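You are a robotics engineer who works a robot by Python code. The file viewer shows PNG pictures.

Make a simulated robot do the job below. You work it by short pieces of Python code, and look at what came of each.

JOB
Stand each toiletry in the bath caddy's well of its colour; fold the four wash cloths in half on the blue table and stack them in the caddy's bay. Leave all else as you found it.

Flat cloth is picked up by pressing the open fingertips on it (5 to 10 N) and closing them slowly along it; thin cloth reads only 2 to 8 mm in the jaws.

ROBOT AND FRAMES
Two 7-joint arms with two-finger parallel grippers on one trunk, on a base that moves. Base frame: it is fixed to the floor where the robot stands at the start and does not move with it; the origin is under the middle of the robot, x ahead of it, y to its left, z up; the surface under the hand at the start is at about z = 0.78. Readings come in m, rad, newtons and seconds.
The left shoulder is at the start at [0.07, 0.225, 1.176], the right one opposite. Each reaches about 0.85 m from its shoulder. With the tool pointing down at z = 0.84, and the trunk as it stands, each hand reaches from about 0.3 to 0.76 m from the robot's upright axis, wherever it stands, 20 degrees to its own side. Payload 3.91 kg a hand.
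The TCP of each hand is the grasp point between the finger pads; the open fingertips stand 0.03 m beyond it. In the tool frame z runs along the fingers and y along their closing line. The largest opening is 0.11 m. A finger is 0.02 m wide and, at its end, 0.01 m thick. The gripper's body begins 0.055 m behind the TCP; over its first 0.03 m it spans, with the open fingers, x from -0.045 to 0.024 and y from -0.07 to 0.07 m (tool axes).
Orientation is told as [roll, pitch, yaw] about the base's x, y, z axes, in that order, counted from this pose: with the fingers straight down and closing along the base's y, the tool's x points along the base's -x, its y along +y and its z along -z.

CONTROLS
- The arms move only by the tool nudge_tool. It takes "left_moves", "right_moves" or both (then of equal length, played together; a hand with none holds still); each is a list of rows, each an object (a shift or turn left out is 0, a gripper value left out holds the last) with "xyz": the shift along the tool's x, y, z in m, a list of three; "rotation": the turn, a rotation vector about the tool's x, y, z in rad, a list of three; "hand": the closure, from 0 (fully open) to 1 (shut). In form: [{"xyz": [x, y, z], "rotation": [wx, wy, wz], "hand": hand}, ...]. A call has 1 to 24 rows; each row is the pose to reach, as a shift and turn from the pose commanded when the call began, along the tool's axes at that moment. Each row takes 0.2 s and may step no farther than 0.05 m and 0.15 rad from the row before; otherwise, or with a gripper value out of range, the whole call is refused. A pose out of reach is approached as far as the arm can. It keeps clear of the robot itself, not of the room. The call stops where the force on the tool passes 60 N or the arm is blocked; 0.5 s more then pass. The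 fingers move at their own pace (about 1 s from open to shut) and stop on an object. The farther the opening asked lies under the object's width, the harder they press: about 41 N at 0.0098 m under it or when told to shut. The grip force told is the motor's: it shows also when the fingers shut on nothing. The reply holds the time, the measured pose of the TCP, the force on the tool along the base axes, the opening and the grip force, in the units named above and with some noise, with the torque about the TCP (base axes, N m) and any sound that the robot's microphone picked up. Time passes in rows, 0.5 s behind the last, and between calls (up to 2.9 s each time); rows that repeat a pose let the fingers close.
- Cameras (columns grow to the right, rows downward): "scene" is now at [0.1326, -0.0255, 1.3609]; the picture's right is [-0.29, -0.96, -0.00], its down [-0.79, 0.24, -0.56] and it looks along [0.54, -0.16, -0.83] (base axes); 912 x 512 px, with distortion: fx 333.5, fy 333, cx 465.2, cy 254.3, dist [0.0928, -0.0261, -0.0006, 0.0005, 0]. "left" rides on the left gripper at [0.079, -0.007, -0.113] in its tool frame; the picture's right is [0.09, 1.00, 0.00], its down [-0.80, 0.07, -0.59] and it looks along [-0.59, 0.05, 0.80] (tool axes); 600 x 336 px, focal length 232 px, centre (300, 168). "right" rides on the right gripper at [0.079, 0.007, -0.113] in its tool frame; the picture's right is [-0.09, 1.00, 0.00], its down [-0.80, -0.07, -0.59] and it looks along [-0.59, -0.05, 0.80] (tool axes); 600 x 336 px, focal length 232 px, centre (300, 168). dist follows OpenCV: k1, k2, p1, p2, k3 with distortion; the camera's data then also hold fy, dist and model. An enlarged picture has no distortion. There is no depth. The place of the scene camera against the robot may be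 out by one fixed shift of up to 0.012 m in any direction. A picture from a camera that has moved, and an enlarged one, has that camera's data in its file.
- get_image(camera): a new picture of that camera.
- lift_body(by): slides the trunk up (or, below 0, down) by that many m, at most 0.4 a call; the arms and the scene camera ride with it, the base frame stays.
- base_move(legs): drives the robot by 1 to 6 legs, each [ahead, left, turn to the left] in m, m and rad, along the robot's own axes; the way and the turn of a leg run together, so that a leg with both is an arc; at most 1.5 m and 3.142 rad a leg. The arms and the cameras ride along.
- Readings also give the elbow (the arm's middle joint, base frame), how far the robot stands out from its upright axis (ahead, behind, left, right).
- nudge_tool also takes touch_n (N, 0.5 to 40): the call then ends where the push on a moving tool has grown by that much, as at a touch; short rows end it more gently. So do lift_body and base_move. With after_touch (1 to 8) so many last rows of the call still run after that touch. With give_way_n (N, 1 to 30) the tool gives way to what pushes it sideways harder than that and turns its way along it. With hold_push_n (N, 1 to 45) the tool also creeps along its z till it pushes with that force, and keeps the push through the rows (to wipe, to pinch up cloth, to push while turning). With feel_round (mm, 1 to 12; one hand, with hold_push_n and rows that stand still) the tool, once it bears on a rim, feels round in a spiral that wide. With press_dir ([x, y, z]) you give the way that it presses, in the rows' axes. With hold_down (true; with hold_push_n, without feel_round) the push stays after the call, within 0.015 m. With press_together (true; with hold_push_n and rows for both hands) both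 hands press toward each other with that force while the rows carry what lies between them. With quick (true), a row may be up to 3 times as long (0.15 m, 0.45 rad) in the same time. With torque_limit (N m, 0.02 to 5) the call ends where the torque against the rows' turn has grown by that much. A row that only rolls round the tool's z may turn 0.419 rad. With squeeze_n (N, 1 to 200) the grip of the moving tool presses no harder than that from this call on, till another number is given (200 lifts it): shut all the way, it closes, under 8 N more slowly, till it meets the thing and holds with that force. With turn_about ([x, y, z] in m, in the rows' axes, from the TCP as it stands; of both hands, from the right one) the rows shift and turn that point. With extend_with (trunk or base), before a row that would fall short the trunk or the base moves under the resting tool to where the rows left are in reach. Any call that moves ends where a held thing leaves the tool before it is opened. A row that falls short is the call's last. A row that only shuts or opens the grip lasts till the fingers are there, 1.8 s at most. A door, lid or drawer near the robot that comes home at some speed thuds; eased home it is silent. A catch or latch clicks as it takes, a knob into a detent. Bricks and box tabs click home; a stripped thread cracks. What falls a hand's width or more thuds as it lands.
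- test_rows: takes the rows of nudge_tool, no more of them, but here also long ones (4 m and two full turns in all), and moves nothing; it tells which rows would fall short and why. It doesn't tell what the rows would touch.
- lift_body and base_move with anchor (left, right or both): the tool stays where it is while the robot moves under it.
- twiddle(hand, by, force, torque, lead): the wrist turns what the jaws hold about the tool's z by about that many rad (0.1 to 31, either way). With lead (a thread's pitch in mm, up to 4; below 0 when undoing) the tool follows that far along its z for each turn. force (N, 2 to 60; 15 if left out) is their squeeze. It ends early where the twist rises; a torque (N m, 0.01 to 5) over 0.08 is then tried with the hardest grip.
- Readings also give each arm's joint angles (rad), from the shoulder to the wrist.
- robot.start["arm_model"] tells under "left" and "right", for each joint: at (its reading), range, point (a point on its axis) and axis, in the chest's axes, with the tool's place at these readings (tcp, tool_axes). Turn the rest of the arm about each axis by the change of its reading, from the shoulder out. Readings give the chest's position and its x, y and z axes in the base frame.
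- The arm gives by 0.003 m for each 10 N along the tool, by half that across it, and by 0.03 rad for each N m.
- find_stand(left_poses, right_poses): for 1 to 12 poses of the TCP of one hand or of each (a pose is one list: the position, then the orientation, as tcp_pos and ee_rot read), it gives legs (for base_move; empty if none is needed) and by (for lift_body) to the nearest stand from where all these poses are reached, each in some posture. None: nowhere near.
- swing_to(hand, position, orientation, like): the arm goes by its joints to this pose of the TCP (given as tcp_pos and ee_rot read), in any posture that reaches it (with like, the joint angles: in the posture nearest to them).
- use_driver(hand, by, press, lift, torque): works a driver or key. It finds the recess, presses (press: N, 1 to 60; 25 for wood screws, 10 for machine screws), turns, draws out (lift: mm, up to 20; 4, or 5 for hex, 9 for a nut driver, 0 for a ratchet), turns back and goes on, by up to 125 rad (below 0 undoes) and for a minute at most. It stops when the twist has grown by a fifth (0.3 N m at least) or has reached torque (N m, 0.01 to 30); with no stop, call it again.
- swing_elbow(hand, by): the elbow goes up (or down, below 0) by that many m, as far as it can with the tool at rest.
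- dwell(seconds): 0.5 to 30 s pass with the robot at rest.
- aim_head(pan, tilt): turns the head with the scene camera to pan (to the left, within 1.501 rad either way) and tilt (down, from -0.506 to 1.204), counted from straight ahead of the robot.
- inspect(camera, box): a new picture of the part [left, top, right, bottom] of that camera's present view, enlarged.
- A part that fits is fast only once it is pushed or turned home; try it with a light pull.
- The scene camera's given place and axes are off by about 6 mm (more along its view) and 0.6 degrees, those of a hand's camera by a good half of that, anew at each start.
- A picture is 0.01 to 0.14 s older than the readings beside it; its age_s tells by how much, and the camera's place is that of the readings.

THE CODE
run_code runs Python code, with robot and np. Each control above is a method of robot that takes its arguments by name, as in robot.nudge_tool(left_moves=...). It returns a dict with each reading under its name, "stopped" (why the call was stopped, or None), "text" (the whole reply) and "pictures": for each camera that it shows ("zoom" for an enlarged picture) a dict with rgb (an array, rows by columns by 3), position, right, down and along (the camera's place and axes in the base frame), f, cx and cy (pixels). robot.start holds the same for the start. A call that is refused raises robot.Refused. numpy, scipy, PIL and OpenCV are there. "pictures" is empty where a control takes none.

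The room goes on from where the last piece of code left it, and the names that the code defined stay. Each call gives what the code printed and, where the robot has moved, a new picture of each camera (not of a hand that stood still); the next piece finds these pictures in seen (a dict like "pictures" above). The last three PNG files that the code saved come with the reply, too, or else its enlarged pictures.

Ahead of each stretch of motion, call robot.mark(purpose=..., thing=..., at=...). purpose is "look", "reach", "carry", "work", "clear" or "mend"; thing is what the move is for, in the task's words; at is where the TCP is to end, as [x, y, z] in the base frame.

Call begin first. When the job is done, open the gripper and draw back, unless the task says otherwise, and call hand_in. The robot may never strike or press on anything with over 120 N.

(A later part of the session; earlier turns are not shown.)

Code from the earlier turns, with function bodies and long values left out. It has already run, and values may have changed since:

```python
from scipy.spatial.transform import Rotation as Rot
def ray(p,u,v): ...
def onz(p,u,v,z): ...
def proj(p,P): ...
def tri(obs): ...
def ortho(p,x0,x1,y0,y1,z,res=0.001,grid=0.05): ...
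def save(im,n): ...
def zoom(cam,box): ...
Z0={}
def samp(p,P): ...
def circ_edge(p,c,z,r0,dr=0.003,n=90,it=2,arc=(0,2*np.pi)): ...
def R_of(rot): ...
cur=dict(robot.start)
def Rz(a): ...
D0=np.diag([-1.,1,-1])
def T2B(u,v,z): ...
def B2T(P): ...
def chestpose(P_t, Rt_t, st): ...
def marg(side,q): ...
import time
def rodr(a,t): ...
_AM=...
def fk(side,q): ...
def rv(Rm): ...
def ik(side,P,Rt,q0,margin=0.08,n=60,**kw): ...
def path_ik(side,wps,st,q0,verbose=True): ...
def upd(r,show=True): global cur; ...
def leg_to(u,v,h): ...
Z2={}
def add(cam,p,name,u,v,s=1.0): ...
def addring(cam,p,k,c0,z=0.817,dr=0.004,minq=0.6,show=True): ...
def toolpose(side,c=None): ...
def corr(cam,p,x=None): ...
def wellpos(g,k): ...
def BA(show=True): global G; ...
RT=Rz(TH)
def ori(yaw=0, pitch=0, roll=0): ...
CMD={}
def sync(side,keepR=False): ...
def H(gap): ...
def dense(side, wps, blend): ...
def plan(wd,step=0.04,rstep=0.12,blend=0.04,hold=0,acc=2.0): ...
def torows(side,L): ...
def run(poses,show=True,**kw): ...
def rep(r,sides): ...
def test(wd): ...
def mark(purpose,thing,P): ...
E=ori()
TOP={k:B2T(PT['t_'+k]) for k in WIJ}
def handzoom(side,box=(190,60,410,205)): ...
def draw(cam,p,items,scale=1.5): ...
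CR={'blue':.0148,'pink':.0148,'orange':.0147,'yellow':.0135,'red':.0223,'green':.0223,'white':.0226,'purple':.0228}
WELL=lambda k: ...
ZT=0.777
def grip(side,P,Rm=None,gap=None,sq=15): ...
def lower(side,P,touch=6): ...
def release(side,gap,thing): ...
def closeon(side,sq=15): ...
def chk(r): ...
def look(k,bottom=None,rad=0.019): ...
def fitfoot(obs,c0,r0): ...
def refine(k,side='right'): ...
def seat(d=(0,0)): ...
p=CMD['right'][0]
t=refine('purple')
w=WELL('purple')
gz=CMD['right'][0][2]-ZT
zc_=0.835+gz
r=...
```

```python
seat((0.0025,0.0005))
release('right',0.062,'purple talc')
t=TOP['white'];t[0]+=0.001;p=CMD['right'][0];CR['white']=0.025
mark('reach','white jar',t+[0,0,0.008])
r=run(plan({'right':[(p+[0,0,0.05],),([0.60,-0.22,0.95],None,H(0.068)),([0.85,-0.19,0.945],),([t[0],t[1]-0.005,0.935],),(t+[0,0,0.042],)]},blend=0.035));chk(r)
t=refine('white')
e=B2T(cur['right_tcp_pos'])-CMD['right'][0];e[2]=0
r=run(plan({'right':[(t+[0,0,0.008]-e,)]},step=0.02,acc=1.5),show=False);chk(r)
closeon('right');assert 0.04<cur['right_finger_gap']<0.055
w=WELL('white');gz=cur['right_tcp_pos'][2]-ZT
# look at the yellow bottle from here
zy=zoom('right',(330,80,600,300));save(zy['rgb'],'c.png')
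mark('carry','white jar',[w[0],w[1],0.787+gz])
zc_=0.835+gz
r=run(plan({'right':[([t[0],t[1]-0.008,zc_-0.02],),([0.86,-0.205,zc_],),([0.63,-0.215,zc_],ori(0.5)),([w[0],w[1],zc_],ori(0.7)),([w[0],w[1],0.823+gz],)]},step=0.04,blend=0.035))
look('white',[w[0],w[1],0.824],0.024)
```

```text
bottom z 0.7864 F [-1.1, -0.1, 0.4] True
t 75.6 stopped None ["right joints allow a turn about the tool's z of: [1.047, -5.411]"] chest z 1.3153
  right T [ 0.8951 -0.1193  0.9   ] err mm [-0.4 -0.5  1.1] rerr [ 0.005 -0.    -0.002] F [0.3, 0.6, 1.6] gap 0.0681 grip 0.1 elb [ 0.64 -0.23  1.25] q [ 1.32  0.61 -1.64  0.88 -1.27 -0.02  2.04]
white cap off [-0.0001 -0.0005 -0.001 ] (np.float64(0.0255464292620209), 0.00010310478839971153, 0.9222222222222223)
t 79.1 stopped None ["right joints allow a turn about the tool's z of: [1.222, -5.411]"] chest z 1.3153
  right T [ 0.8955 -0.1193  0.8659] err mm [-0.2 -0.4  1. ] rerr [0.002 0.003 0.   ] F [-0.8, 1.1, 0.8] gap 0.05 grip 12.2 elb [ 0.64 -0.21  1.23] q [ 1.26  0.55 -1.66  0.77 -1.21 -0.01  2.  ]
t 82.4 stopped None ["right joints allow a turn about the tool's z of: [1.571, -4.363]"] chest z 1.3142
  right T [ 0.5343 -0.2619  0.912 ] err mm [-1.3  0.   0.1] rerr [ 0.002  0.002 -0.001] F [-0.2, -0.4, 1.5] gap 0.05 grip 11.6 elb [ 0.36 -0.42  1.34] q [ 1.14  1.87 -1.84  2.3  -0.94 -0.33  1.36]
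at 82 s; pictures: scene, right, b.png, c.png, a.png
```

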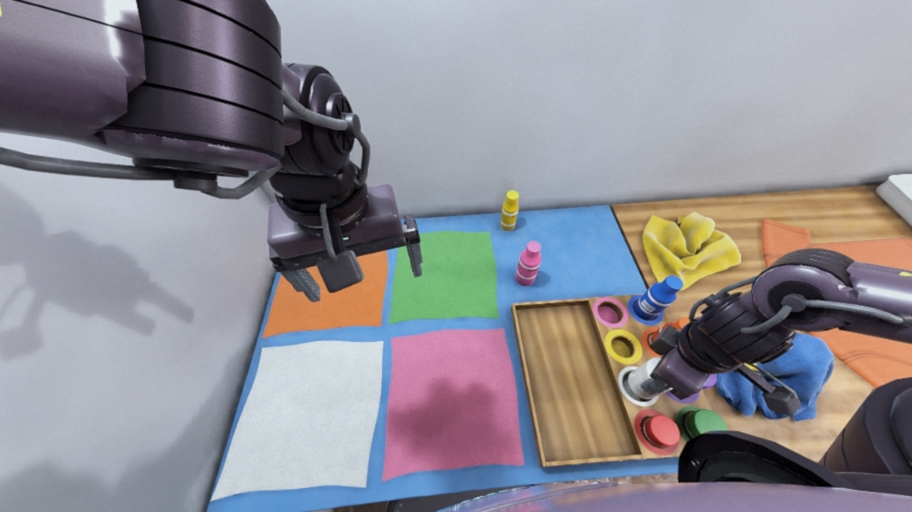

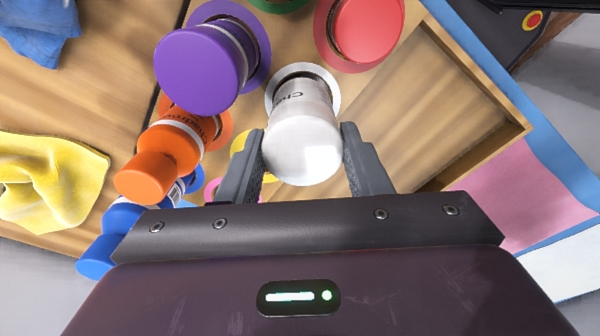

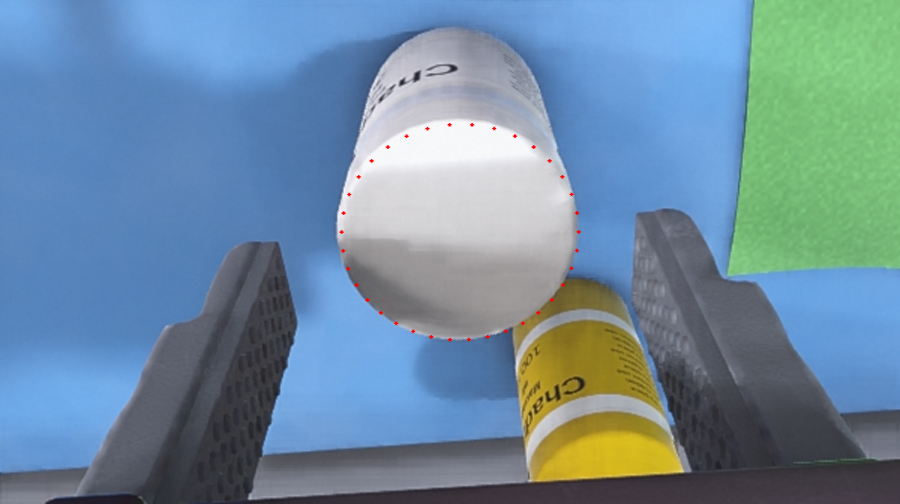

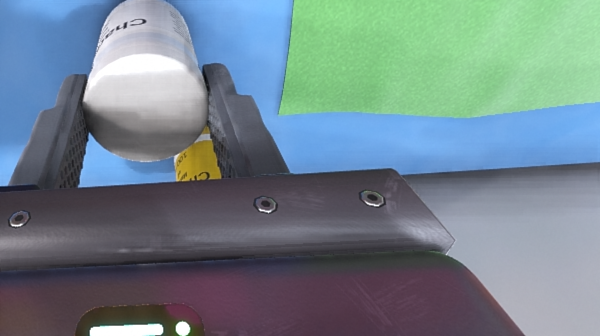

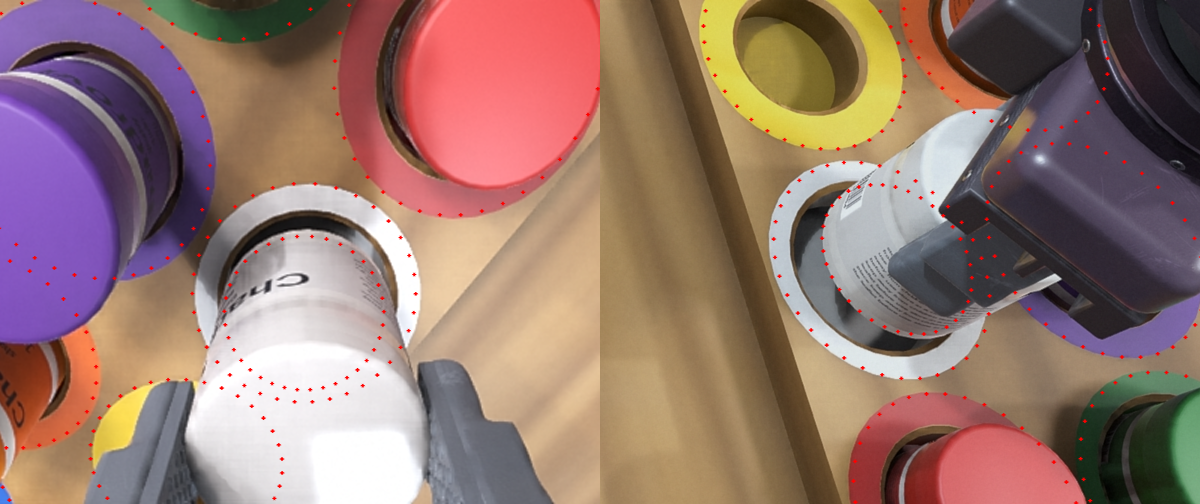

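```python
seat((0.0015,0.0003))
release('right',0.064,'white jar')
t=TOP['yellow'];p=CMD['right'][0];EY=ori(0,0.28);ax=EY[:,2]
gp=t+[0,0,-0.010]-0.02*ax
mark('reach','yellow bottle',gp)
r=run(plan({'right':[(p+[0,0,0.055],),([0.62,-0.21,0.95],ori(0.45),H(0.055)),([0.86,-0.17,0.965],ori(0,0.24)),(gp-0.065*ax+[0,-0.005,0],EY),(gp-0.04*ax,EY)]},blend=0.035));chk(r)
zy=handzoom('right');zs=zoom('scene',(465,170,565,240))
save(draw('right',zy,[(t,CR['yellow'])]),'a.png');save(draw('scene',zs,[(t,CR['yellow'])],1),'b.png')
```

```text
bottom z 0.7863 F [-1.0, 0.8, 0.7] True
t 89.8 stopped None ["right joints allow a turn about the tool's z of: [4.538, -5.585]"] chest z 1.3138
  right T [ 0.956  -0.0842  0.9442] err mm [ 1.4 -0.4  0.4] rerr [0.002 0.004 0.001] F [-2.3, -1.4, 1.2] gap 0.0548 grip 0.0 elb [ 0.64 -0.23  1.26] q [ 1.36  0.62 -1.58  0.99 -1.12 -0.21  2.09]
at 90 s; pictures: scene, right, a.png, b.png
```

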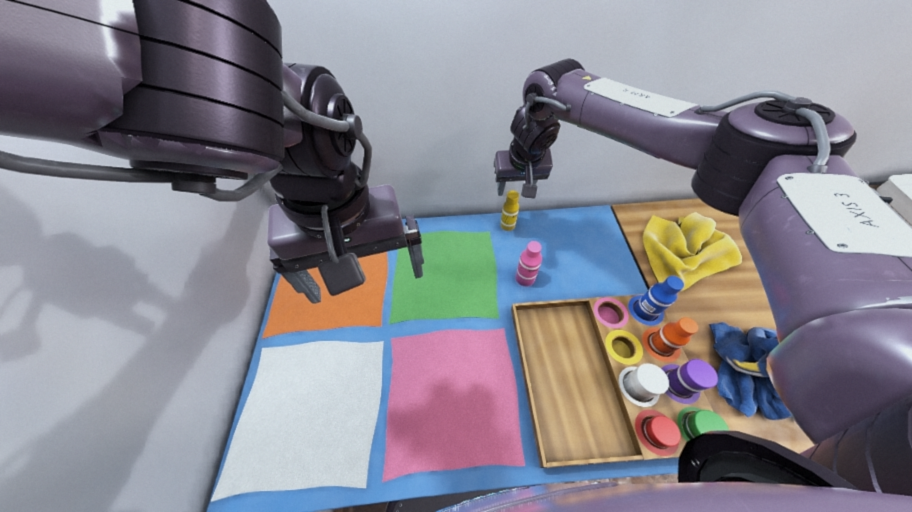

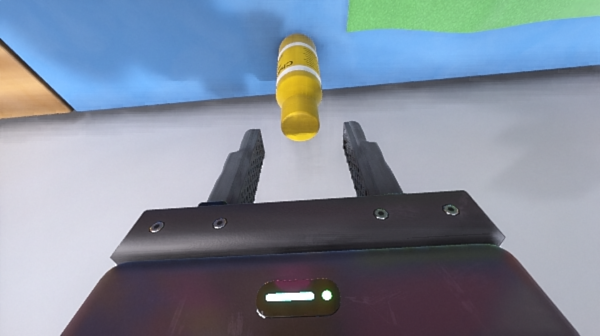

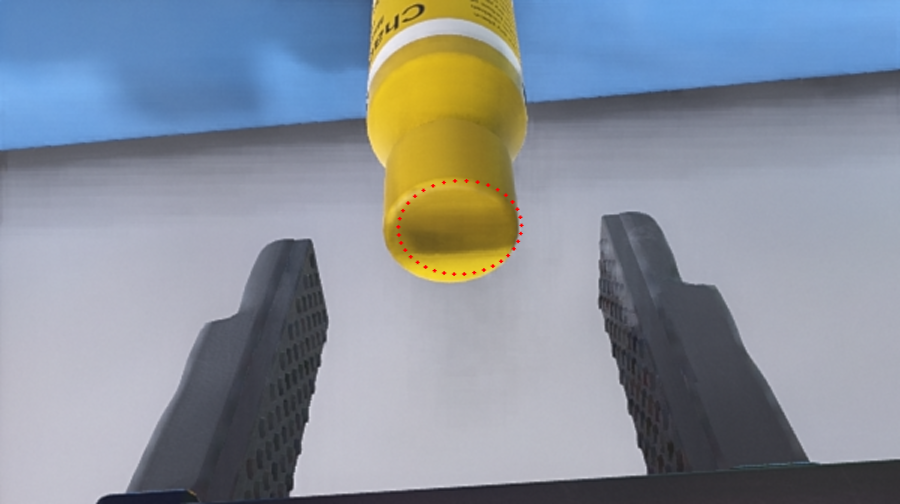

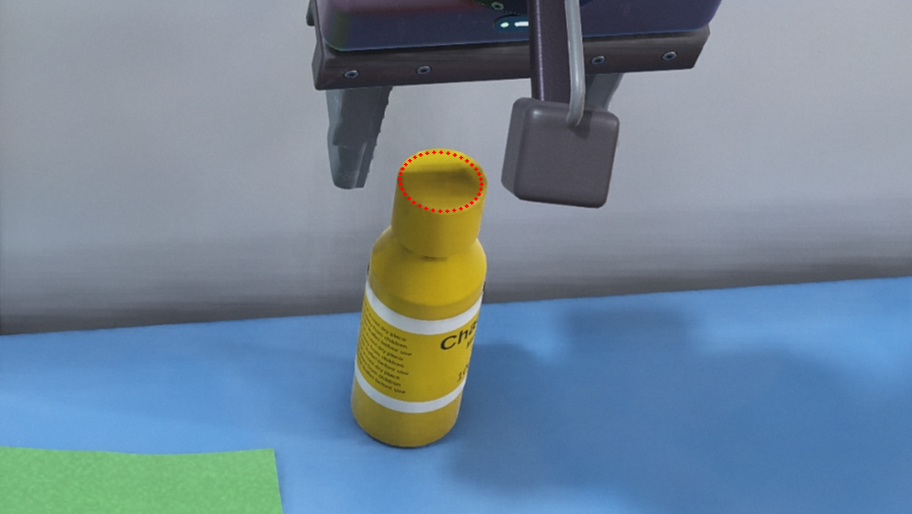

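```python
print('foot near edge',B2T(onz(corr('right',seen['right']),297,33.5,ZT+0.002)))
CR['yellow']=0.0147
o=circ_edge(corr('right',zy),RT@t,t[2]-0.001,0.0147,it=3);print(B2T(o[0])-t,o[1:])
t[:2]=B2T(o[0])[:2]
gp=t+[0,0,-0.010]-0.02*ax
e=B2T(cur['right_tcp_pos'])-CMD['right'][0];e[2]=0
r=run(plan({'right':[(gp-e,)]},step=0.02,acc=1.5),show=False);chk(r)
closeon('right');assert 0.024<cur['right_finger_gap']<0.033
gz=cur['right_tcp_pos'][2]-ZT;offy=B2T(cur['right_tcp_pos'])-t;offy[2]=0
w=WELL('yellow')+offy
mark('carry','yellow bottle',[w[0],w[1],0.787+gz])
zc_=0.835+gz
r=run(plan({'right':[([gp[0]-0.008,gp[1]-0.005,zc_-0.02],),([0.89,-0.20,zc_],),([0.68,-0.225,zc_],),([w[0],w[1],zc_],),([w[0],w[1],0.823+gz],)]},step=0.04,blend=0.035))
w0=WELL('yellow');look('yellow',[w0[0],w0[1],0.824],0.0187)
```

```text
foot near edge [ 0.9523 -0.0847  0.779 ]
[ 0.0017 -0.002  -0.001 ] (np.float64(0.015015847655721597), 0.00018270459028784953, 0.8666666666666667)
t 94.1 stopped None ["right joints allow a turn about the tool's z of: [5.411, -5.585]"] chest z 1.3138
  right T [ 0.9671 -0.0856  0.9066] err mm [ 1.1 -0.1  1.2] rerr [0.002 0.002 0.001] F [-0.3, -0.1, 2.5] gap 0.0289 grip 12.4 elb [ 0.64 -0.21  1.24] q [ 1.3   0.55 -1.59  0.82 -1.04 -0.18  2.01]
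t 97.4 stopped None ["right joints allow a turn about the tool's z of: [1.047, -5.061]"] chest z 1.3144
  right T [ 0.6054 -0.2617  0.9524] err mm [ 0.4 -0.3 -0.2] rerr [0.005 0.004 0.002] F [-0.6, -0.3, 1.5] gap 0.0289 grip 12.6 elb [ 0.33 -0.42  1.35] q [ 1.16  1.96 -1.75  2.35 -0.78 -0.39  1.98]
at 97 s; pictures: scene, right, a.png
```

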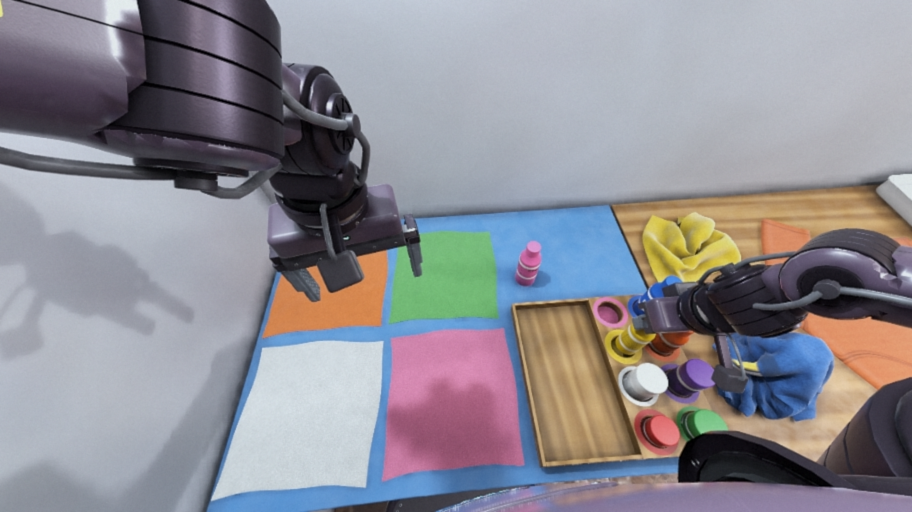

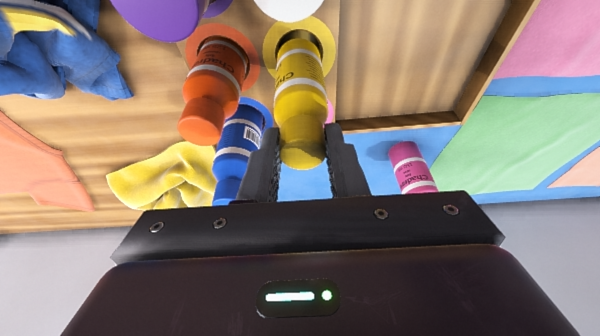

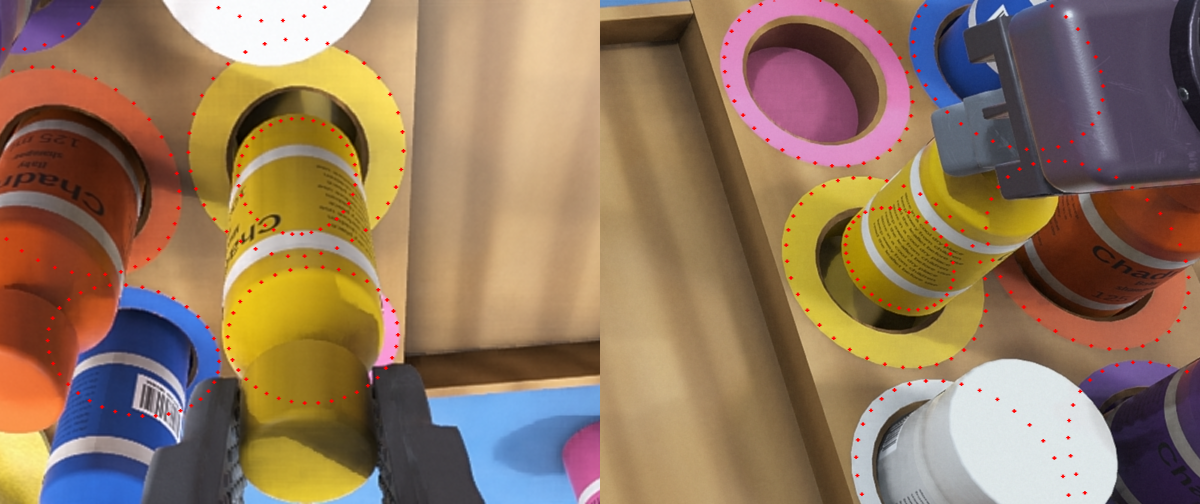

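```python
seat((0.001,0.0))
release('right',0.048,'yellow bottle')
t=TOP['pink'];t[0]+=0.001;p=CMD['right'][0]
mark('reach','pink bottle',t+[0,0,0.008])
r=run(plan({'right':[(p+[-0.005,0,0.055],),([0.72,-0.15,0.985],ori(0,0.08)),(t+[0,0,0.07],E),(t+[0,0,0.042],)]},blend=0.03));chk(r)
t=refine('pink')
e=B2T(cur['right_tcp_pos'])-CMD['right'][0];e[2]=0
r=run(plan({'right':[(t+[0,0,0.008]-e,)]},step=0.02,acc=1.5),show=False);chk(r)
closeon('right');assert 0.024<cur['right_finger_gap']<0.033
w=WELL('pink');gz=cur['right_tcp_pos'][2]-ZT
mark('carry','pink bottle',[w[0],w[1],0.787+gz])
zc_=0.835+gz
r=run(plan({'right':[([t[0],t[1]-0.005,zc_],),([w[0],w[1],zc_],),([w[0],w[1],0.823+gz],)]},step=0.04,blend=0.03))
look('pink',[w[0],w[1],0.824],0.022)
```

```text
bottom z 0.7871 F [-0.2, -1.3, 0.2] True
t 104.0 stopped None ["right joints allow a turn about the tool's z of: [0.524, -5.585]"] chest z 1.3144
  right T [ 0.8038 -0.1029  0.9527] err mm [ 0.3 -0.6 -0.4] rerr [ 0.002 -0.    -0.004] F [-0.4, -0.7, 3.3] gap 0.0481 grip 0.0 elb [ 0.61 -0.3   1.3 ] q [ 1.52  0.89 -1.81  1.55 -1.29 -0.03  2.43]
pink cap off [ 0.0001  0.0003 -0.001 ] (np.float64(0.014888662247549426), 9.487203856384501e-05, 0.8888888888888888)
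t 107.6 stopped None ["right joints allow a turn about the tool's z of: [0.698, -5.585]"] chest z 1.3144
  right T [ 0.8037 -0.1011  0.9189] err mm [ 0.4  0.3 -0.2] rerr [ 0.004 -0.    -0.002] F [-1.2, -0.1, 1.0] gap 0.0292 grip 11.8 elb [ 0.61 -0.29  1.28] q [ 1.45  0.86 -1.82  1.5  -1.22 -0.06  2.41]
t 109.9 stopped None ["right joints allow a turn about the tool's z of: [0.698, -5.061]"] chest z 1.3142
  right T [ 0.6865 -0.2613  0.9639] err mm [ 0.5  0.1 -1. ] rerr [ 0.002 -0.    -0.002] F [-1.1, 0.7, -1.3] gap 0.0292 grip 12.4 elb [ 0.45 -0.41  1.31] q [ 1.53  1.54 -1.82  1.95 -1.3  -0.11  2.17]
at 110 s; pictures: scene, right, b.png, a.png
```

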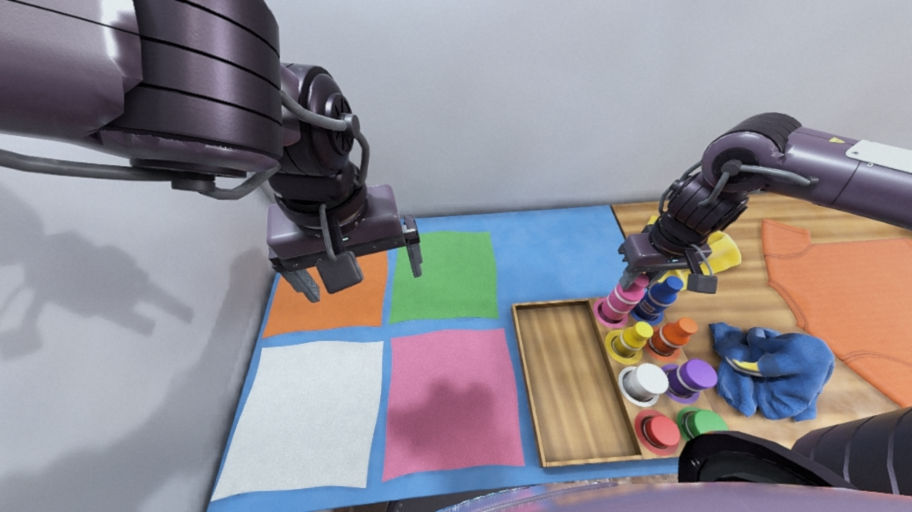

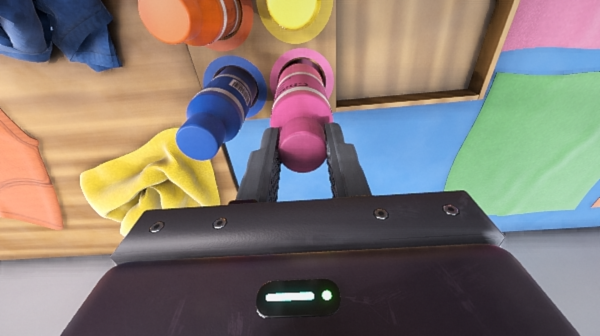

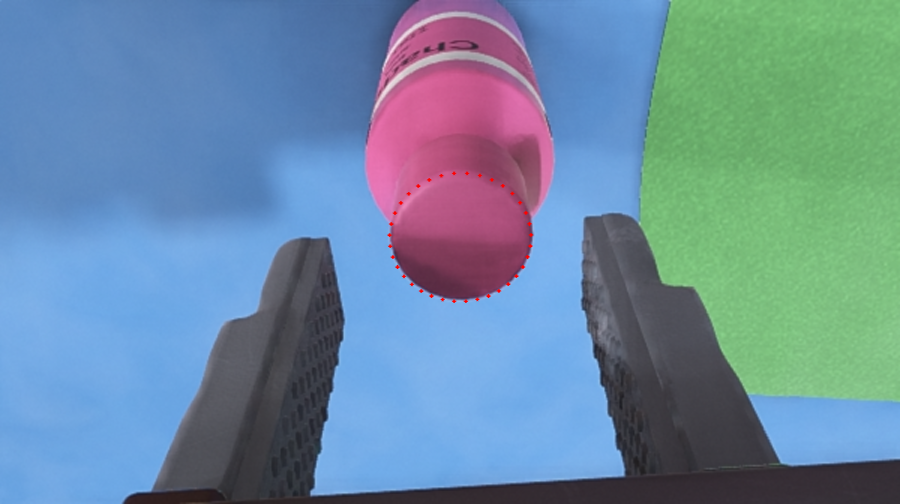

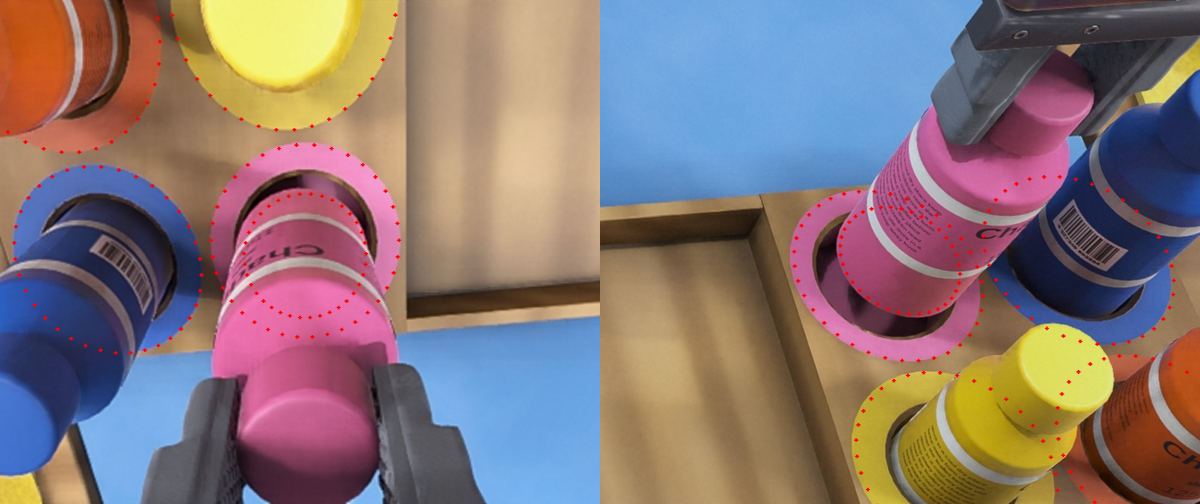

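```python
seat((0.0005,0.0))
release('right',0.048,'pink bottle')
def orthoT(cam,p,u0,u1,v0,v1,z,res=0.0008,grid=0.05):
    q=corr(cam,p);q=dict(q)
    for k in ('position','right','down','along'): q[k]=B2T(q[k])
    return ortho(q,u0,u1,v0,v1,z,res,grid)
zc1=zoom('scene',(170,215,680,505))
save(orthoT('scene',zc1,0.37,1.05,-0.28,0.57,0.779),'a.png')
save(orthoT('left',Z2['l_cloth'],0.37,1.05,-0.28,0.57,0.779),'b.png')
```

```text
bottom z 0.7869 F [-1.0, -0.5, -0.1] True
at 113 s; pictures: scene, right, a.png, b.png
```

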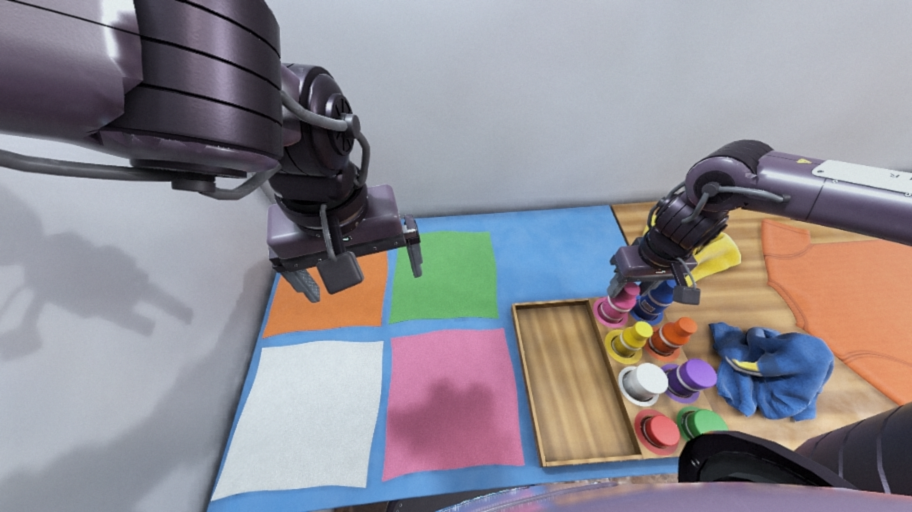

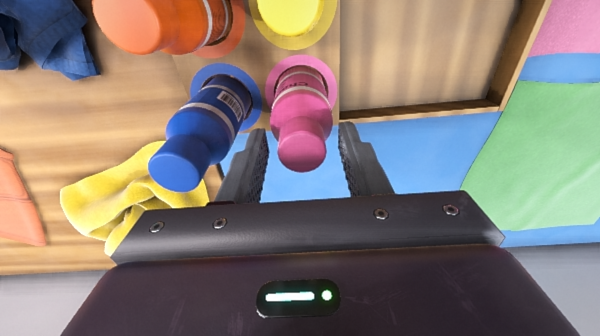

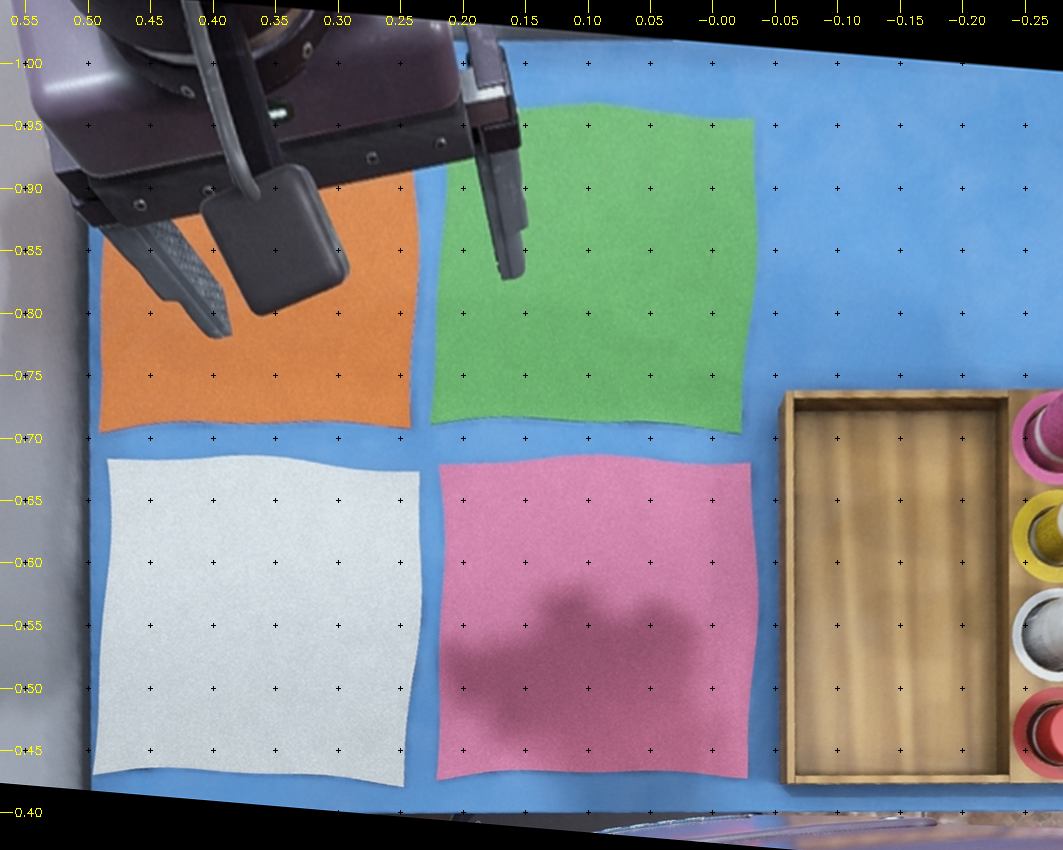

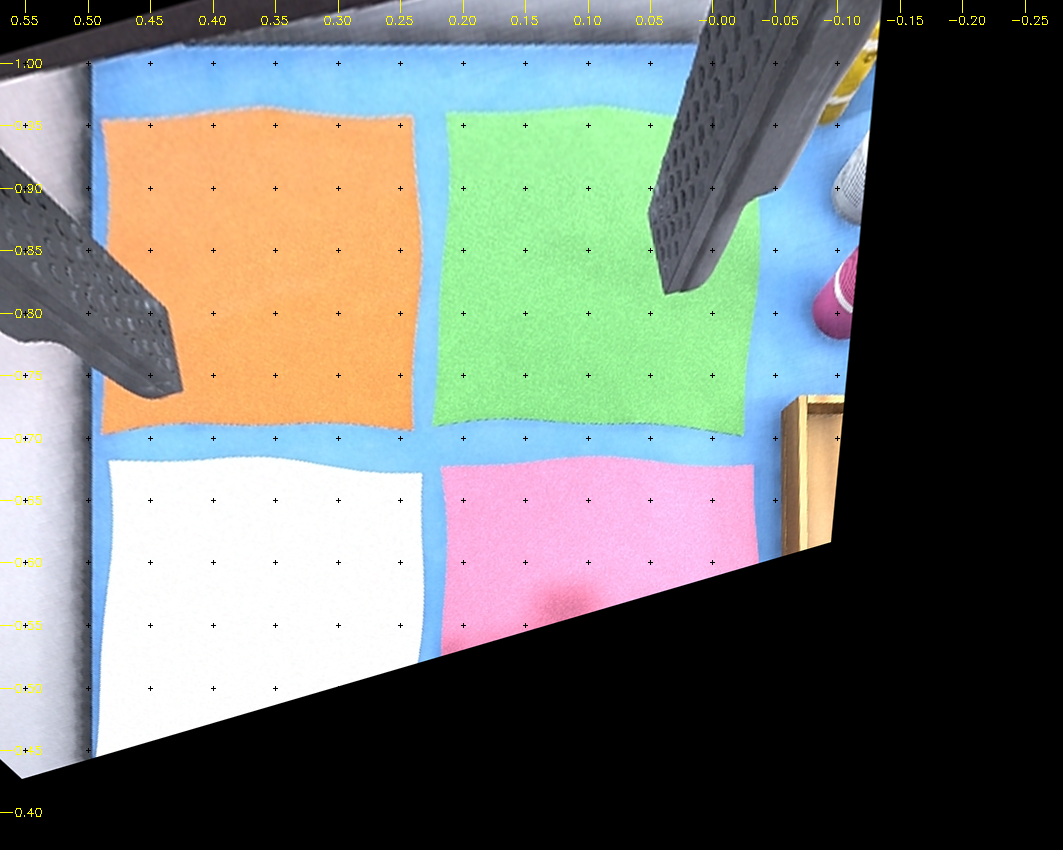

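```python
def tip2tcp(tip,Rm): return np.array(tip,float)-0.03*Rm[:,2]
def oriy(yaw,lean=0,az=0):
    # fingers lean by 'lean' toward the table direction az
    return Rot.from_rotvec(lean*np.array([np.sin(az),-np.cos(az),0])).as_matrix()@Rz(yaw)@D0
def relax(side,P,Rt,q,it=3):
    rg=_AM[side]['rg'];mid=rg.mean(1);hw=(rg[:,1]-rg[:,0])/2
    for k in range(it):
        p,Rm,pts,axs=fk(side,q);J=np.vstack([np.cross(axs,p-pts).T,0.3*axs.T]);n=np.linalg.svd(J)[2][-1]
        g=((q-mid)/hw)**3/hw;q=q-n*np.clip(0.5*(n@g),-0.08,0.08)
    return ik(side,P,Rt,q,n=15)
def simpath(side,wps,st,q0,ds=0.04):
    q=np.array(q0,float);P0_,R0_,_,_=fk(side,q);out=[]
    for k,Rm in wps:
        P,Rt=chestpose(k,Rm,st);w=Rot.from_matrix(Rt@R0_.T).as_rotvec();n=max(2,int(np.linalg.norm(P-P0_)/ds),int(np.linalg.norm(w)/0.2));em=0;vm=-9
        for s in np.linspace(0,1,n+1)[1:]:
            Pi,Ri=P0_+(P-P0_)*s,Rot.from_rotvec(w*s).as_matrix()@R0_
            q,e=ik(side,Pi,Ri,q,n=15);q,e=relax(side,Pi,Ri,q,1);em=max(em,e)
            pts=fk(side,q)[2]@Rz(st[2]).T+[st[0],st[1],st[3]];vm=max(vm,pts[3,1])
        P0_,R0_=P,Rt;out.append((em,vm,q.copy(),pts))
    return out
pi=np.pi
def cyc(side):
    v=0.19 if side=='left' else 0.0;y=-pi/2 if side=='left' else pi/2;ub=0.67 if side=='left' else 0.48
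    L=[((0.46,v,0.85),oriy(y)),((0.46,v,0.78),oriy(y)),((0.555,v,0.88),oriy(y)),((0.66,v,0.79),oriy(y,-0.2)),((0.58,v,0.78),oriy(y)),((0.60,v,0.95),oriy(y)),
       ((ub,-0.19,0.92),oriy(y-pi/2,0.25,-pi/2)),((ub,-0.11,0.79),oriy(y-pi/2)),((ub,-0.08,0.88),oriy(y-pi/2)),((0.74,v,0.83),oriy(y)),((0.74,v,0.78),oriy(y))]
    if side=='left': L+=[((0.555,0.26,0.78),oriy(y)),((0.83,0.26,0.78),oriy(y,0.5))]
    return [(tip2tcp(p,Rm),Rm) for p,Rm in L]
ql=np.array(cur['left_joint angles']);qr=np.array(cur['right_joint angles'])
for y in (0.5,-0.5):
    P,Rm,_,_=fk('left',ql);print(y,np.round(ik('left',P,Rz(y)@Rm,ql)[0],2))
ql0=np.array([1.5,1.1,-1.8,1.8,-1.2,0,0.7]);qr0=np.array([1.5,1.1,-1.8,1.8,-1.2,0,0.7])
t0=time.time();res=[]
for u0 in (0.14,0.18,0.22):
  for v0 in (-0.14,-0.09,-0.04):
    for h in (0.0,0.15,0.3):
      for zc0 in (1.2,1.28):
        st=(u0,v0,h,zc0);a=simpath('left',cyc('left'),st,ql0,0.08)[1:];b=simpath('right',cyc('right'),st,qr0,0.08)[1:]
        res.append((sum(x[0] for x in a+b),st,max(x[1] for x in a),np.round([x[0] for x in a],2),np.round([x[0] for x in b],2)))
print(time.time()-t0)
for x in sorted(res,key=lambda x:x[0])[:24]: print(round(x[0],3),x[1],round(x[2],3),x[3],x[4])
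```

```text
0.5 [ 2.65  0.14 -2.28  2.09 -0.62  0.71 -2.31]
-0.5 [ 2.89 -0.17 -2.49  2.09 -0.05  0.76 -2.92]
11.547198057174683
0.158 (0.14, -0.04, 0.0, 1.28) 0.436 [0. 0. 0. 0. 0. 0. 0. 0. 0. 0. 0. 0.] [0.   0.   0.01 0.   0.   0.05 0.02 0.03 0.02 0.03]
0.158 (0.18, -0.04, 0.0, 1.28) 0.446 [0. 0. 0. 0. 0. 0. 0. 0. 0. 0. 0. 0.] [0.   0.   0.   0.   0.   0.06 0.04 0.05 0.   0.01]
0.172 (0.14, -0.04, 0.0, 1.2) 0.445 [0. 0. 0. 0. 0. 0. 0. 0. 0. 0. 0. 0.] [0.   0.   0.   0.   0.   0.05 0.05 0.06 0.   0.01]
0.211 (0.14, -0.04, 0.15, 1.28) 0.429 [0.   0.   0.   0.   0.   0.03 0.03 0.02 0.   0.   0.   0.  ] [0.   0.   0.   0.   0.   0.06 0.03 0.04 0.   0.  ]
0.213 (0.22, -0.04, 0.0, 1.28) 0.455 [0. 0. 0. 0. 0. 0. 0. 0. 0. 0. 0. 0.] [0.   0.   0.   0.   0.   0.08 0.05 0.06 0.02 0.  ]
0.215 (0.14, -0.09, 0.15, 1.28) 0.405 [0.   0.   0.   0.   0.   0.   0.   0.01 0.   0.   0.   0.  ] [0.   0.   0.   0.   0.   0.08 0.05 0.05 0.   0.01]
0.237 (0.18, -0.04, 0.0, 1.2) 0.455 [0. 0. 0. 0. 0. 0. 0. 0. 0. 0. 0. 0.] [0.   0.   0.   0.   0.   0.07 0.06 0.08 0.02 0.  ]
0.237 (0.22, -0.04, 0.15, 1.28) 0.452 [0. 0. 0. 0. 0. 0. 0. 0. 0. 0. 0. 0.] [0.   0.   0.   0.   0.   0.09 0.06 0.07 0.03 0.  ]
0.25 (0.18, -0.09, 0.15, 1.28) 0.416 [0. 0. 0. 0. 0. 0. 0. 0. 0. 0. 0. 0.] [0.   0.   0.   0.   0.   0.09 0.06 0.07 0.02 0.  ]
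0.265 (0.14, -0.04, 0.15, 1.2) 0.439 [0.   0.   0.   0.   0.   0.02 0.03 0.01 0.   0.   0.   0.  ] [0.   0.   0.   0.   0.   0.07 0.06 0.07 0.01 0.  ]
0.267 (0.18, -0.09, 0.0, 1.28) 0.419 [0. 0. 0. 0. 0. 0. 0. 0. 0. 0. 0. 0.] [0.   0.   0.02 0.   0.   0.08 0.05 0.06 0.02 0.03]
0.27 (0.14, -0.09, 0.15, 1.2) 0.414 [0. 0. 0. 0. 0. 0. 0. 0. 0. 0. 0. 0.] [0.   0.   0.   0.   0.   0.09 0.07 0.08 0.02 0.  ]
0.27 (0.18, -0.04, 0.15, 1.28) 0.441 [0.   0.   0.   0.   0.   0.01 0.01 0.04 0.03 0.   0.   0.  ] [0.   0.   0.   0.   0.   0.07 0.04 0.05 0.01 0.  ]
0.274 (0.14, -0.09, 0.0, 1.28) 0.41 [0. 0. 0. 0. 0. 0. 0. 0. 0. 0. 0. 0.] [0.   0.   0.04 0.   0.   0.06 0.04 0.04 0.04 0.05]
0.274 (0.22, -0.09, 0.0, 1.28) 0.427 [0. 0. 0. 0. 0. 0. 0. 0. 0. 0. 0. 0.] [0.   0.   0.   0.   0.   0.1  0.07 0.07 0.03 0.  ]
0.289 (0.18, -0.04, 0.15, 1.2) 0.449 [0.   0.   0.   0.   0.   0.   0.01 0.   0.   0.   0.   0.  ] [0.   0.   0.   0.   0.   0.08 0.07 0.09 0.04 0.  ]
0.291 (0.14, -0.09, 0.0, 1.2) 0.419 [0. 0. 0. 0. 0. 0. 0. 0. 0. 0. 0. 0.] [0.   0.   0.02 0.   0.   0.07 0.06 0.07 0.03 0.04]
0.308 (0.22, -0.09, 0.15, 1.28) 0.426 [0. 0. 0. 0. 0. 0. 0. 0. 0. 0. 0. 0.] [0.   0.   0.   0.   0.   0.11 0.07 0.08 0.04 0.  ]
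0.311 (0.14, -0.14, 0.15, 1.28) 0.372 [0.   0.   0.   0.   0.   0.   0.   0.   0.   0.01 0.   0.  ] [0.   0.   0.02 0.   0.   0.09 0.06 0.06 0.03 0.04]
0.314 (0.18, -0.09, 0.0, 1.2) 0.427 [0. 0. 0. 0. 0. 0. 0. 0. 0. 0. 0. 0.] [0.   0.   0.   0.   0.   0.09 0.08 0.09 0.03 0.01]
0.323 (0.18, -0.14, 0.15, 1.28) 0.382 [0. 0. 0. 0. 0. 0. 0. 0. 0. 0. 0. 0.] [0.   0.   0.01 0.   0.   0.11 0.08 0.08 0.03 0.02]
0.325 (0.22, -0.09, 0.3, 1.28) 0.42 [0. 0. 0. 0. 0. 0. 0. 0. 0. 0. 0. 0.] [0.   0.   0.   0.   0.   0.11 0.07 0.08 0.05 0.  ]
0.326 (0.18, -0.09, 0.3, 1.28) 0.408 [0.   0.   0.   0.   0.   0.02 0.02 0.01 0.   0.   0.   0.  ] [0.   0.   0.   0.   0.   0.1  0.07 0.07 0.03 0.  ]
0.326 (0.22, -0.04, 0.0, 1.2) 0.465 [0.01 0.   0.   0.   0.   0.   0.   0.   0.   0.   0.   0.  ] [0.   0.   0.   0.   0.   0.09 0.08 0.09 0.04 0.  ]
at 113 s; pictures: none, as the robot has not moved
```

```python
def armsph(side,q,st):
    p,Rm,pts,_=fk(side,q);Rr=Rz(st[2]);o=np.array([st[0],st[1],st[3]]);p=Rr@p+o;Rm=Rr@Rm;pts=pts@Rr.T+o
    S=[]
    for s in np.linspace(0,1,5): S.append(np.r_[pts[1]+(pts[3]-pts[1])*s,0.065])
    for s in np.linspace(0,1,7)[1:]: S.append(np.r_[pts[3]+(pts[5]-pts[3])*s,0.055])
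    for t in ([0,0,-0.14,0.05],[-0.01,0.035,-0.085,0.036],[-0.01,-0.035,-0.085,0.036],[0.082,0,-0.12,0.026],[0,0,0,0.025]): S.append(np.r_[p+Rm@np.array(t[:3]),t[3]])
    return np.array(S)
def clear2(qa,qb,st):
    A=armsph('left',qa,st);B=armsph('right',qb,st)
    return (np.linalg.norm(A[:,None,:3]-B[None,:,:3],axis=2)-A[:,None,3]-B[None,:,3]).min()
def cyc(side):
    v=0.19 if side=='left' else 0.0;y=pi/2;ub=0.48 if side=='left' else 0.67
    L=[((0.46,v,0.85),oriy(y)),((0.46,v,0.78),oriy(y)),((0.555,v,0.88),oriy(y)),((0.66,v,0.79),oriy(y,-0.2)),((0.58,v,0.78),oriy(y)),((0.575,v,0.90),oriy(y)),
       ((ub,-0.09,0.92),oriy(y+pi/2,0.1,-pi/2)),((ub,-0.185,0.79),oriy(y+pi/2,0.4,-pi/2)),((ub,-0.14,0.88),oriy(y+pi/2,0.3,-pi/2)),((0.74,v,0.83),oriy(y)),((0.74,v,0.78),oriy(y))]
    if side=='left': L+=[((0.555,0.26,0.78),oriy(y)),((0.83,0.26,0.78),oriy(y,0.5))]
    return [(tip2tcp(p,Rm),Rm) for p,Rm in L]
ql0=np.array([1.5,1.1,-1.8,1.8,-1.2,0,-1.2])
t0=time.time();res=[]
for u0 in (0.14,0.18,0.22):
  for v0 in (-0.17,-0.13,-0.09):
    for h in (0.0,0.15,0.3,0.45):
      for zc0 in (1.22,1.31):
        st=(u0,v0,h,zc0);a=simpath('left',cyc('left'),st,ql0,0.08)[1:];b=simpath('right',cyc('right'),st,qr0,0.08)[1:]
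        res.append((sum(x[0] for x in a+b),st,max(x[1] for x in a),np.round([x[0] for x in a],2),np.round([x[0] for x in b],2),np.round([clear2(x[2],y[2],st) for x,y in zip(a,b)],2)))
for x in sorted(res,key=lambda x:x[0])[:22]: print(round(x[0],3),x[1],round(x[2],3),x[3],x[4],x[5])
```

```text
0.002 (0.22, -0.09, 0.0, 1.22) 0.433 [0. 0. 0. 0. 0. 0. 0. 0. 0. 0. 0. 0.] [0. 0. 0. 0. 0. 0. 0. 0. 0. 0.] [0.03 0.03 0.03 0.03 0.03 0.03 0.03 0.03 0.03 0.03]
0.002 (0.18, -0.09, 0.15, 1.22) 0.423 [0. 0. 0. 0. 0. 0. 0. 0. 0. 0. 0. 0.] [0. 0. 0. 0. 0. 0. 0. 0. 0. 0.] [0.03 0.03 0.03 0.03 0.03 0.03 0.03 0.03 0.03 0.03]
0.002 (0.18, -0.13, 0.3, 1.22) 0.388 [0. 0. 0. 0. 0. 0. 0. 0. 0. 0. 0. 0.] [0. 0. 0. 0. 0. 0. 0. 0. 0. 0.] [0.03 0.03 0.03 0.03 0.03 0.03 0.03 0.03 0.03 0.03]
0.002 (0.22, -0.17, 0.45, 1.22) 0.355 [0. 0. 0. 0. 0. 0. 0. 0. 0. 0. 0. 0.] [0. 0. 0. 0. 0. 0. 0. 0. 0. 0.] [0.03 0.03 0.03 0.03 0.03 0.03 0.03 0.03 0.03 0.03]
0.002 (0.18, -0.09, 0.3, 1.22) 0.413 [0. 0. 0. 0. 0. 0. 0. 0. 0. 0. 0. 0.] [0. 0. 0. 0. 0. 0. 0. 0. 0. 0.] [0.03 0.03 0.03 0.03 0.03 0.03 0.03 0.03 0.03 0.03]
0.002 (0.22, -0.17, 0.3, 1.22) 0.364 [0. 0. 0. 0. 0. 0. 0. 0. 0. 0. 0. 0.] [0. 0. 0. 0. 0. 0. 0. 0. 0. 0.] [0.03 0.03 0.03 0.03 0.03 0.03 0.03 0.03 0.03 0.03]
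0.002 (0.22, -0.09, 0.3, 1.31) 0.414 [0. 0. 0. 0. 0. 0. 0. 0. 0. 0. 0. 0.] [0. 0. 0. 0. 0. 0. 0. 0. 0. 0.] [0.03 0.03 0.03 0.03 0.03 0.03 0.03 0.03 0.03 0.03]
0.002 (0.22, -0.13, 0.3, 1.22) 0.398 [0. 0. 0. 0. 0. 0. 0. 0. 0. 0. 0. 0.] [0. 0. 0. 0. 0. 0. 0. 0. 0. 0.] [0.03 0.03 0.03 0.03 0.03 0.03 0.03 0.03 0.03 0.03]
0.002 (0.22, -0.13, 0.15, 1.22) 0.402 [0. 0. 0. 0. 0. 0. 0. 0. 0. 0. 0. 0.] [0. 0. 0. 0. 0. 0. 0. 0. 0. 0.] [0.03 0.03 0.03 0.03 0.03 0.03 0.03 0.03 0.03 0.03]
0.002 (0.22, -0.09, 0.3, 1.22) 0.425 [0. 0. 0. 0. 0. 0. 0. 0. 0. 0. 0. 0.] [0. 0. 0. 0. 0. 0. 0. 0. 0. 0.] [0.03 0.03 0.03 0.03 0.03 0.03 0.03 0.03 0.03 0.03]
0.002 (0.22, -0.09, 0.15, 1.22) 0.432 [0. 0. 0. 0. 0. 0. 0. 0. 0. 0. 0. 0.] [0. 0. 0. 0. 0. 0. 0. 0. 0. 0.] [0.03 0.03 0.03 0.03 0.03 0.03 0.03 0.03 0.03 0.03]
0.002 (0.22, -0.13, 0.45, 1.22) 0.386 [0. 0. 0. 0. 0. 0. 0. 0. 0. 0. 0. 0.] [0. 0. 0. 0. 0. 0. 0. 0. 0. 0.] [0.03 0.03 0.03 0.03 0.03 0.03 0.03 0.03 0.03 0.03]
0.002 (0.22, -0.09, 0.45, 1.22) 0.411 [0. 0. 0. 0. 0. 0. 0. 0. 0. 0. 0. 0.] [0. 0. 0. 0. 0. 0. 0. 0. 0. 0.] [0.03 0.03 0.03 0.03 0.03 0.03 0.03 0.03 0.03 0.03]
0.002 (0.14, -0.09, 0.15, 1.22) 0.411 [0. 0. 0. 0. 0. 0. 0. 0. 0. 0. 0. 0.] [0. 0. 0. 0. 0. 0. 0. 0. 0. 0.] [0.03 0.03 0.03 0.03 0.03 0.03 0.03 0.03 0.03 0.03]
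0.002 (0.22, -0.13, 0.3, 1.31) 0.387 [0. 0. 0. 0. 0. 0. 0. 0. 0. 0. 0. 0.] [0. 0. 0. 0. 0. 0. 0. 0. 0. 0.] [0.03 0.03 0.03 0.03 0.03 0.03 0.03 0.03 0.03 0.03]
0.002 (0.18, -0.17, 0.3, 1.22) 0.357 [0. 0. 0. 0. 0. 0. 0. 0. 0. 0. 0. 0.] [0. 0. 0. 0. 0. 0. 0. 0. 0. 0.] [0.03 0.03 0.03 0.03 0.03 0.03 0.03 0.03 0.03 0.03]
0.002 (0.22, -0.09, 0.15, 1.31) 0.421 [0. 0. 0. 0. 0. 0. 0. 0. 0. 0. 0. 0.] [0. 0. 0. 0. 0. 0. 0. 0. 0. 0.] [0.03 0.03 0.03 0.03 0.03 0.03 0.03 0.03 0.03 0.03]
0.002 (0.22, -0.17, 0.3, 1.31) 0.356 [0. 0. 0. 0. 0. 0. 0. 0. 0. 0. 0. 0.] [0. 0. 0. 0. 0. 0. 0. 0. 0. 0.] [0.03 0.03 0.03 0.03 0.03 0.03 0.03 0.03 0.03 0.03]
0.003 (0.18, -0.09, 0.15, 1.31) 0.41 [0. 0. 0. 0. 0. 0. 0. 0. 0. 0. 0. 0.] [0. 0. 0. 0. 0. 0. 0. 0. 0. 0.] [0.03 0.03 0.03 0.03 0.03 0.03 0.03 0.03 0.03 0.03]
0.004 (0.18, -0.13, 0.15, 1.22) 0.395 [0. 0. 0. 0. 0. 0. 0. 0. 0. 0. 0. 0.] [0. 0. 0. 0. 0. 0. 0. 0. 0. 0.] [0.03 0.03 0.03 0.03 0.03 0.03 0.03 0.03 0.03 0.04]
0.006 (0.22, -0.17, 0.15, 1.22) 0.364 [0. 0. 0. 0. 0. 0. 0. 0. 0. 0. 0. 0.] [0. 0. 0. 0. 0. 0. 0. 0. 0. 0.] [0.03 0.03 0.03 0.03 0.03 0.03 0.03 0.03 0.03 0.03]
0.007 (0.22, -0.09, 0.0, 1.31) 0.422 [0. 0. 0. 0. 0. 0. 0. 0. 0. 0. 0. 0.] [0. 0. 0. 0. 0. 0. 0. 0. 0. 0.] [0.03 0.03 0.04 0.03 0.03 0.03 0.03 0.03 0.03 0.03]
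at 113 s; pictures: none, as the robot has not moved
```

```python
ps=corr('scene',Z0['s_left']);print('leg',B2T(onz(ps,772,316,0)),'baseboard',B2T(onz(ps,418,505,0)),B2T(onz(ps,403,350,0)))
p=CMD['right'][0]
mark('clear','pink bottle',[0.62,-0.08,1.06])
r=run(plan({'right':[(p+[0,0,0.065],),([0.62,-0.08,1.06],ori(0.5))]},blend=0.03));chk(r)
mark('reach','pink wash cloth',[0.46,0.0,0.85])
lg=leg_to(0.18,-0.13,0.3);print(lg)
r=upd(robot.base_move(legs=[lg]),False);print(r['stopped'])
r=upd(robot.lift_body(by=-0.07));print(cur['robot x, y, heading'],B2T(cur['chest position']))
sync('left');sync('right')
```

```text
leg [ 0.4198 -0.3482  0.    ] baseboard [0.3792 0.5028 0.    ] [0.7107 0.4961 0.    ]
t 115.4 stopped None ["right joints allow a turn about the tool's z of: [0.349, -5.585]"] chest z 1.3147
  right T [ 0.6192 -0.0806  1.061 ] err mm [-0.8 -0.6  1. ] rerr [ 0.005  0.001 -0.001] F [-0.4, -1.8, 0.4] gap 0.0481 grip 0.0 elb [ 0.55 -0.35  1.38] q [ 2.08  1.12 -2.08  2.41 -1.38  0.11  2.52]
[-0.12082668941013365, -0.18785107356359504, 0.09962634015954636]
None
t 119.1 stopped None
  left T [ 0.5313 -0.      1.0915] rot [0.002, 0.002, 0.435] F [0.0, 0.5, 0.6] gap 0.1099 grip 0.0 elbT [0.31 0.16 1.51] q [ 2.7   0.1  -2.33  2.1  -0.52  0.72 -2.76]
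  right T [ 0.5612 -0.2592  0.9915] rot [0.003, 0.0, 0.733] F [0.6, -0.9, 0.3] gap 0.0481 grip 0.0 elbT [ 0.52 -0.54  1.31] q [ 2.08  1.12 -2.08  2.41 -1.38  0.11  2.52]
[0.1961, -0.1063, 0.437] [ 0.1834 -0.1316  1.245 ]
at 119 s; pictures: scene, right, left
```

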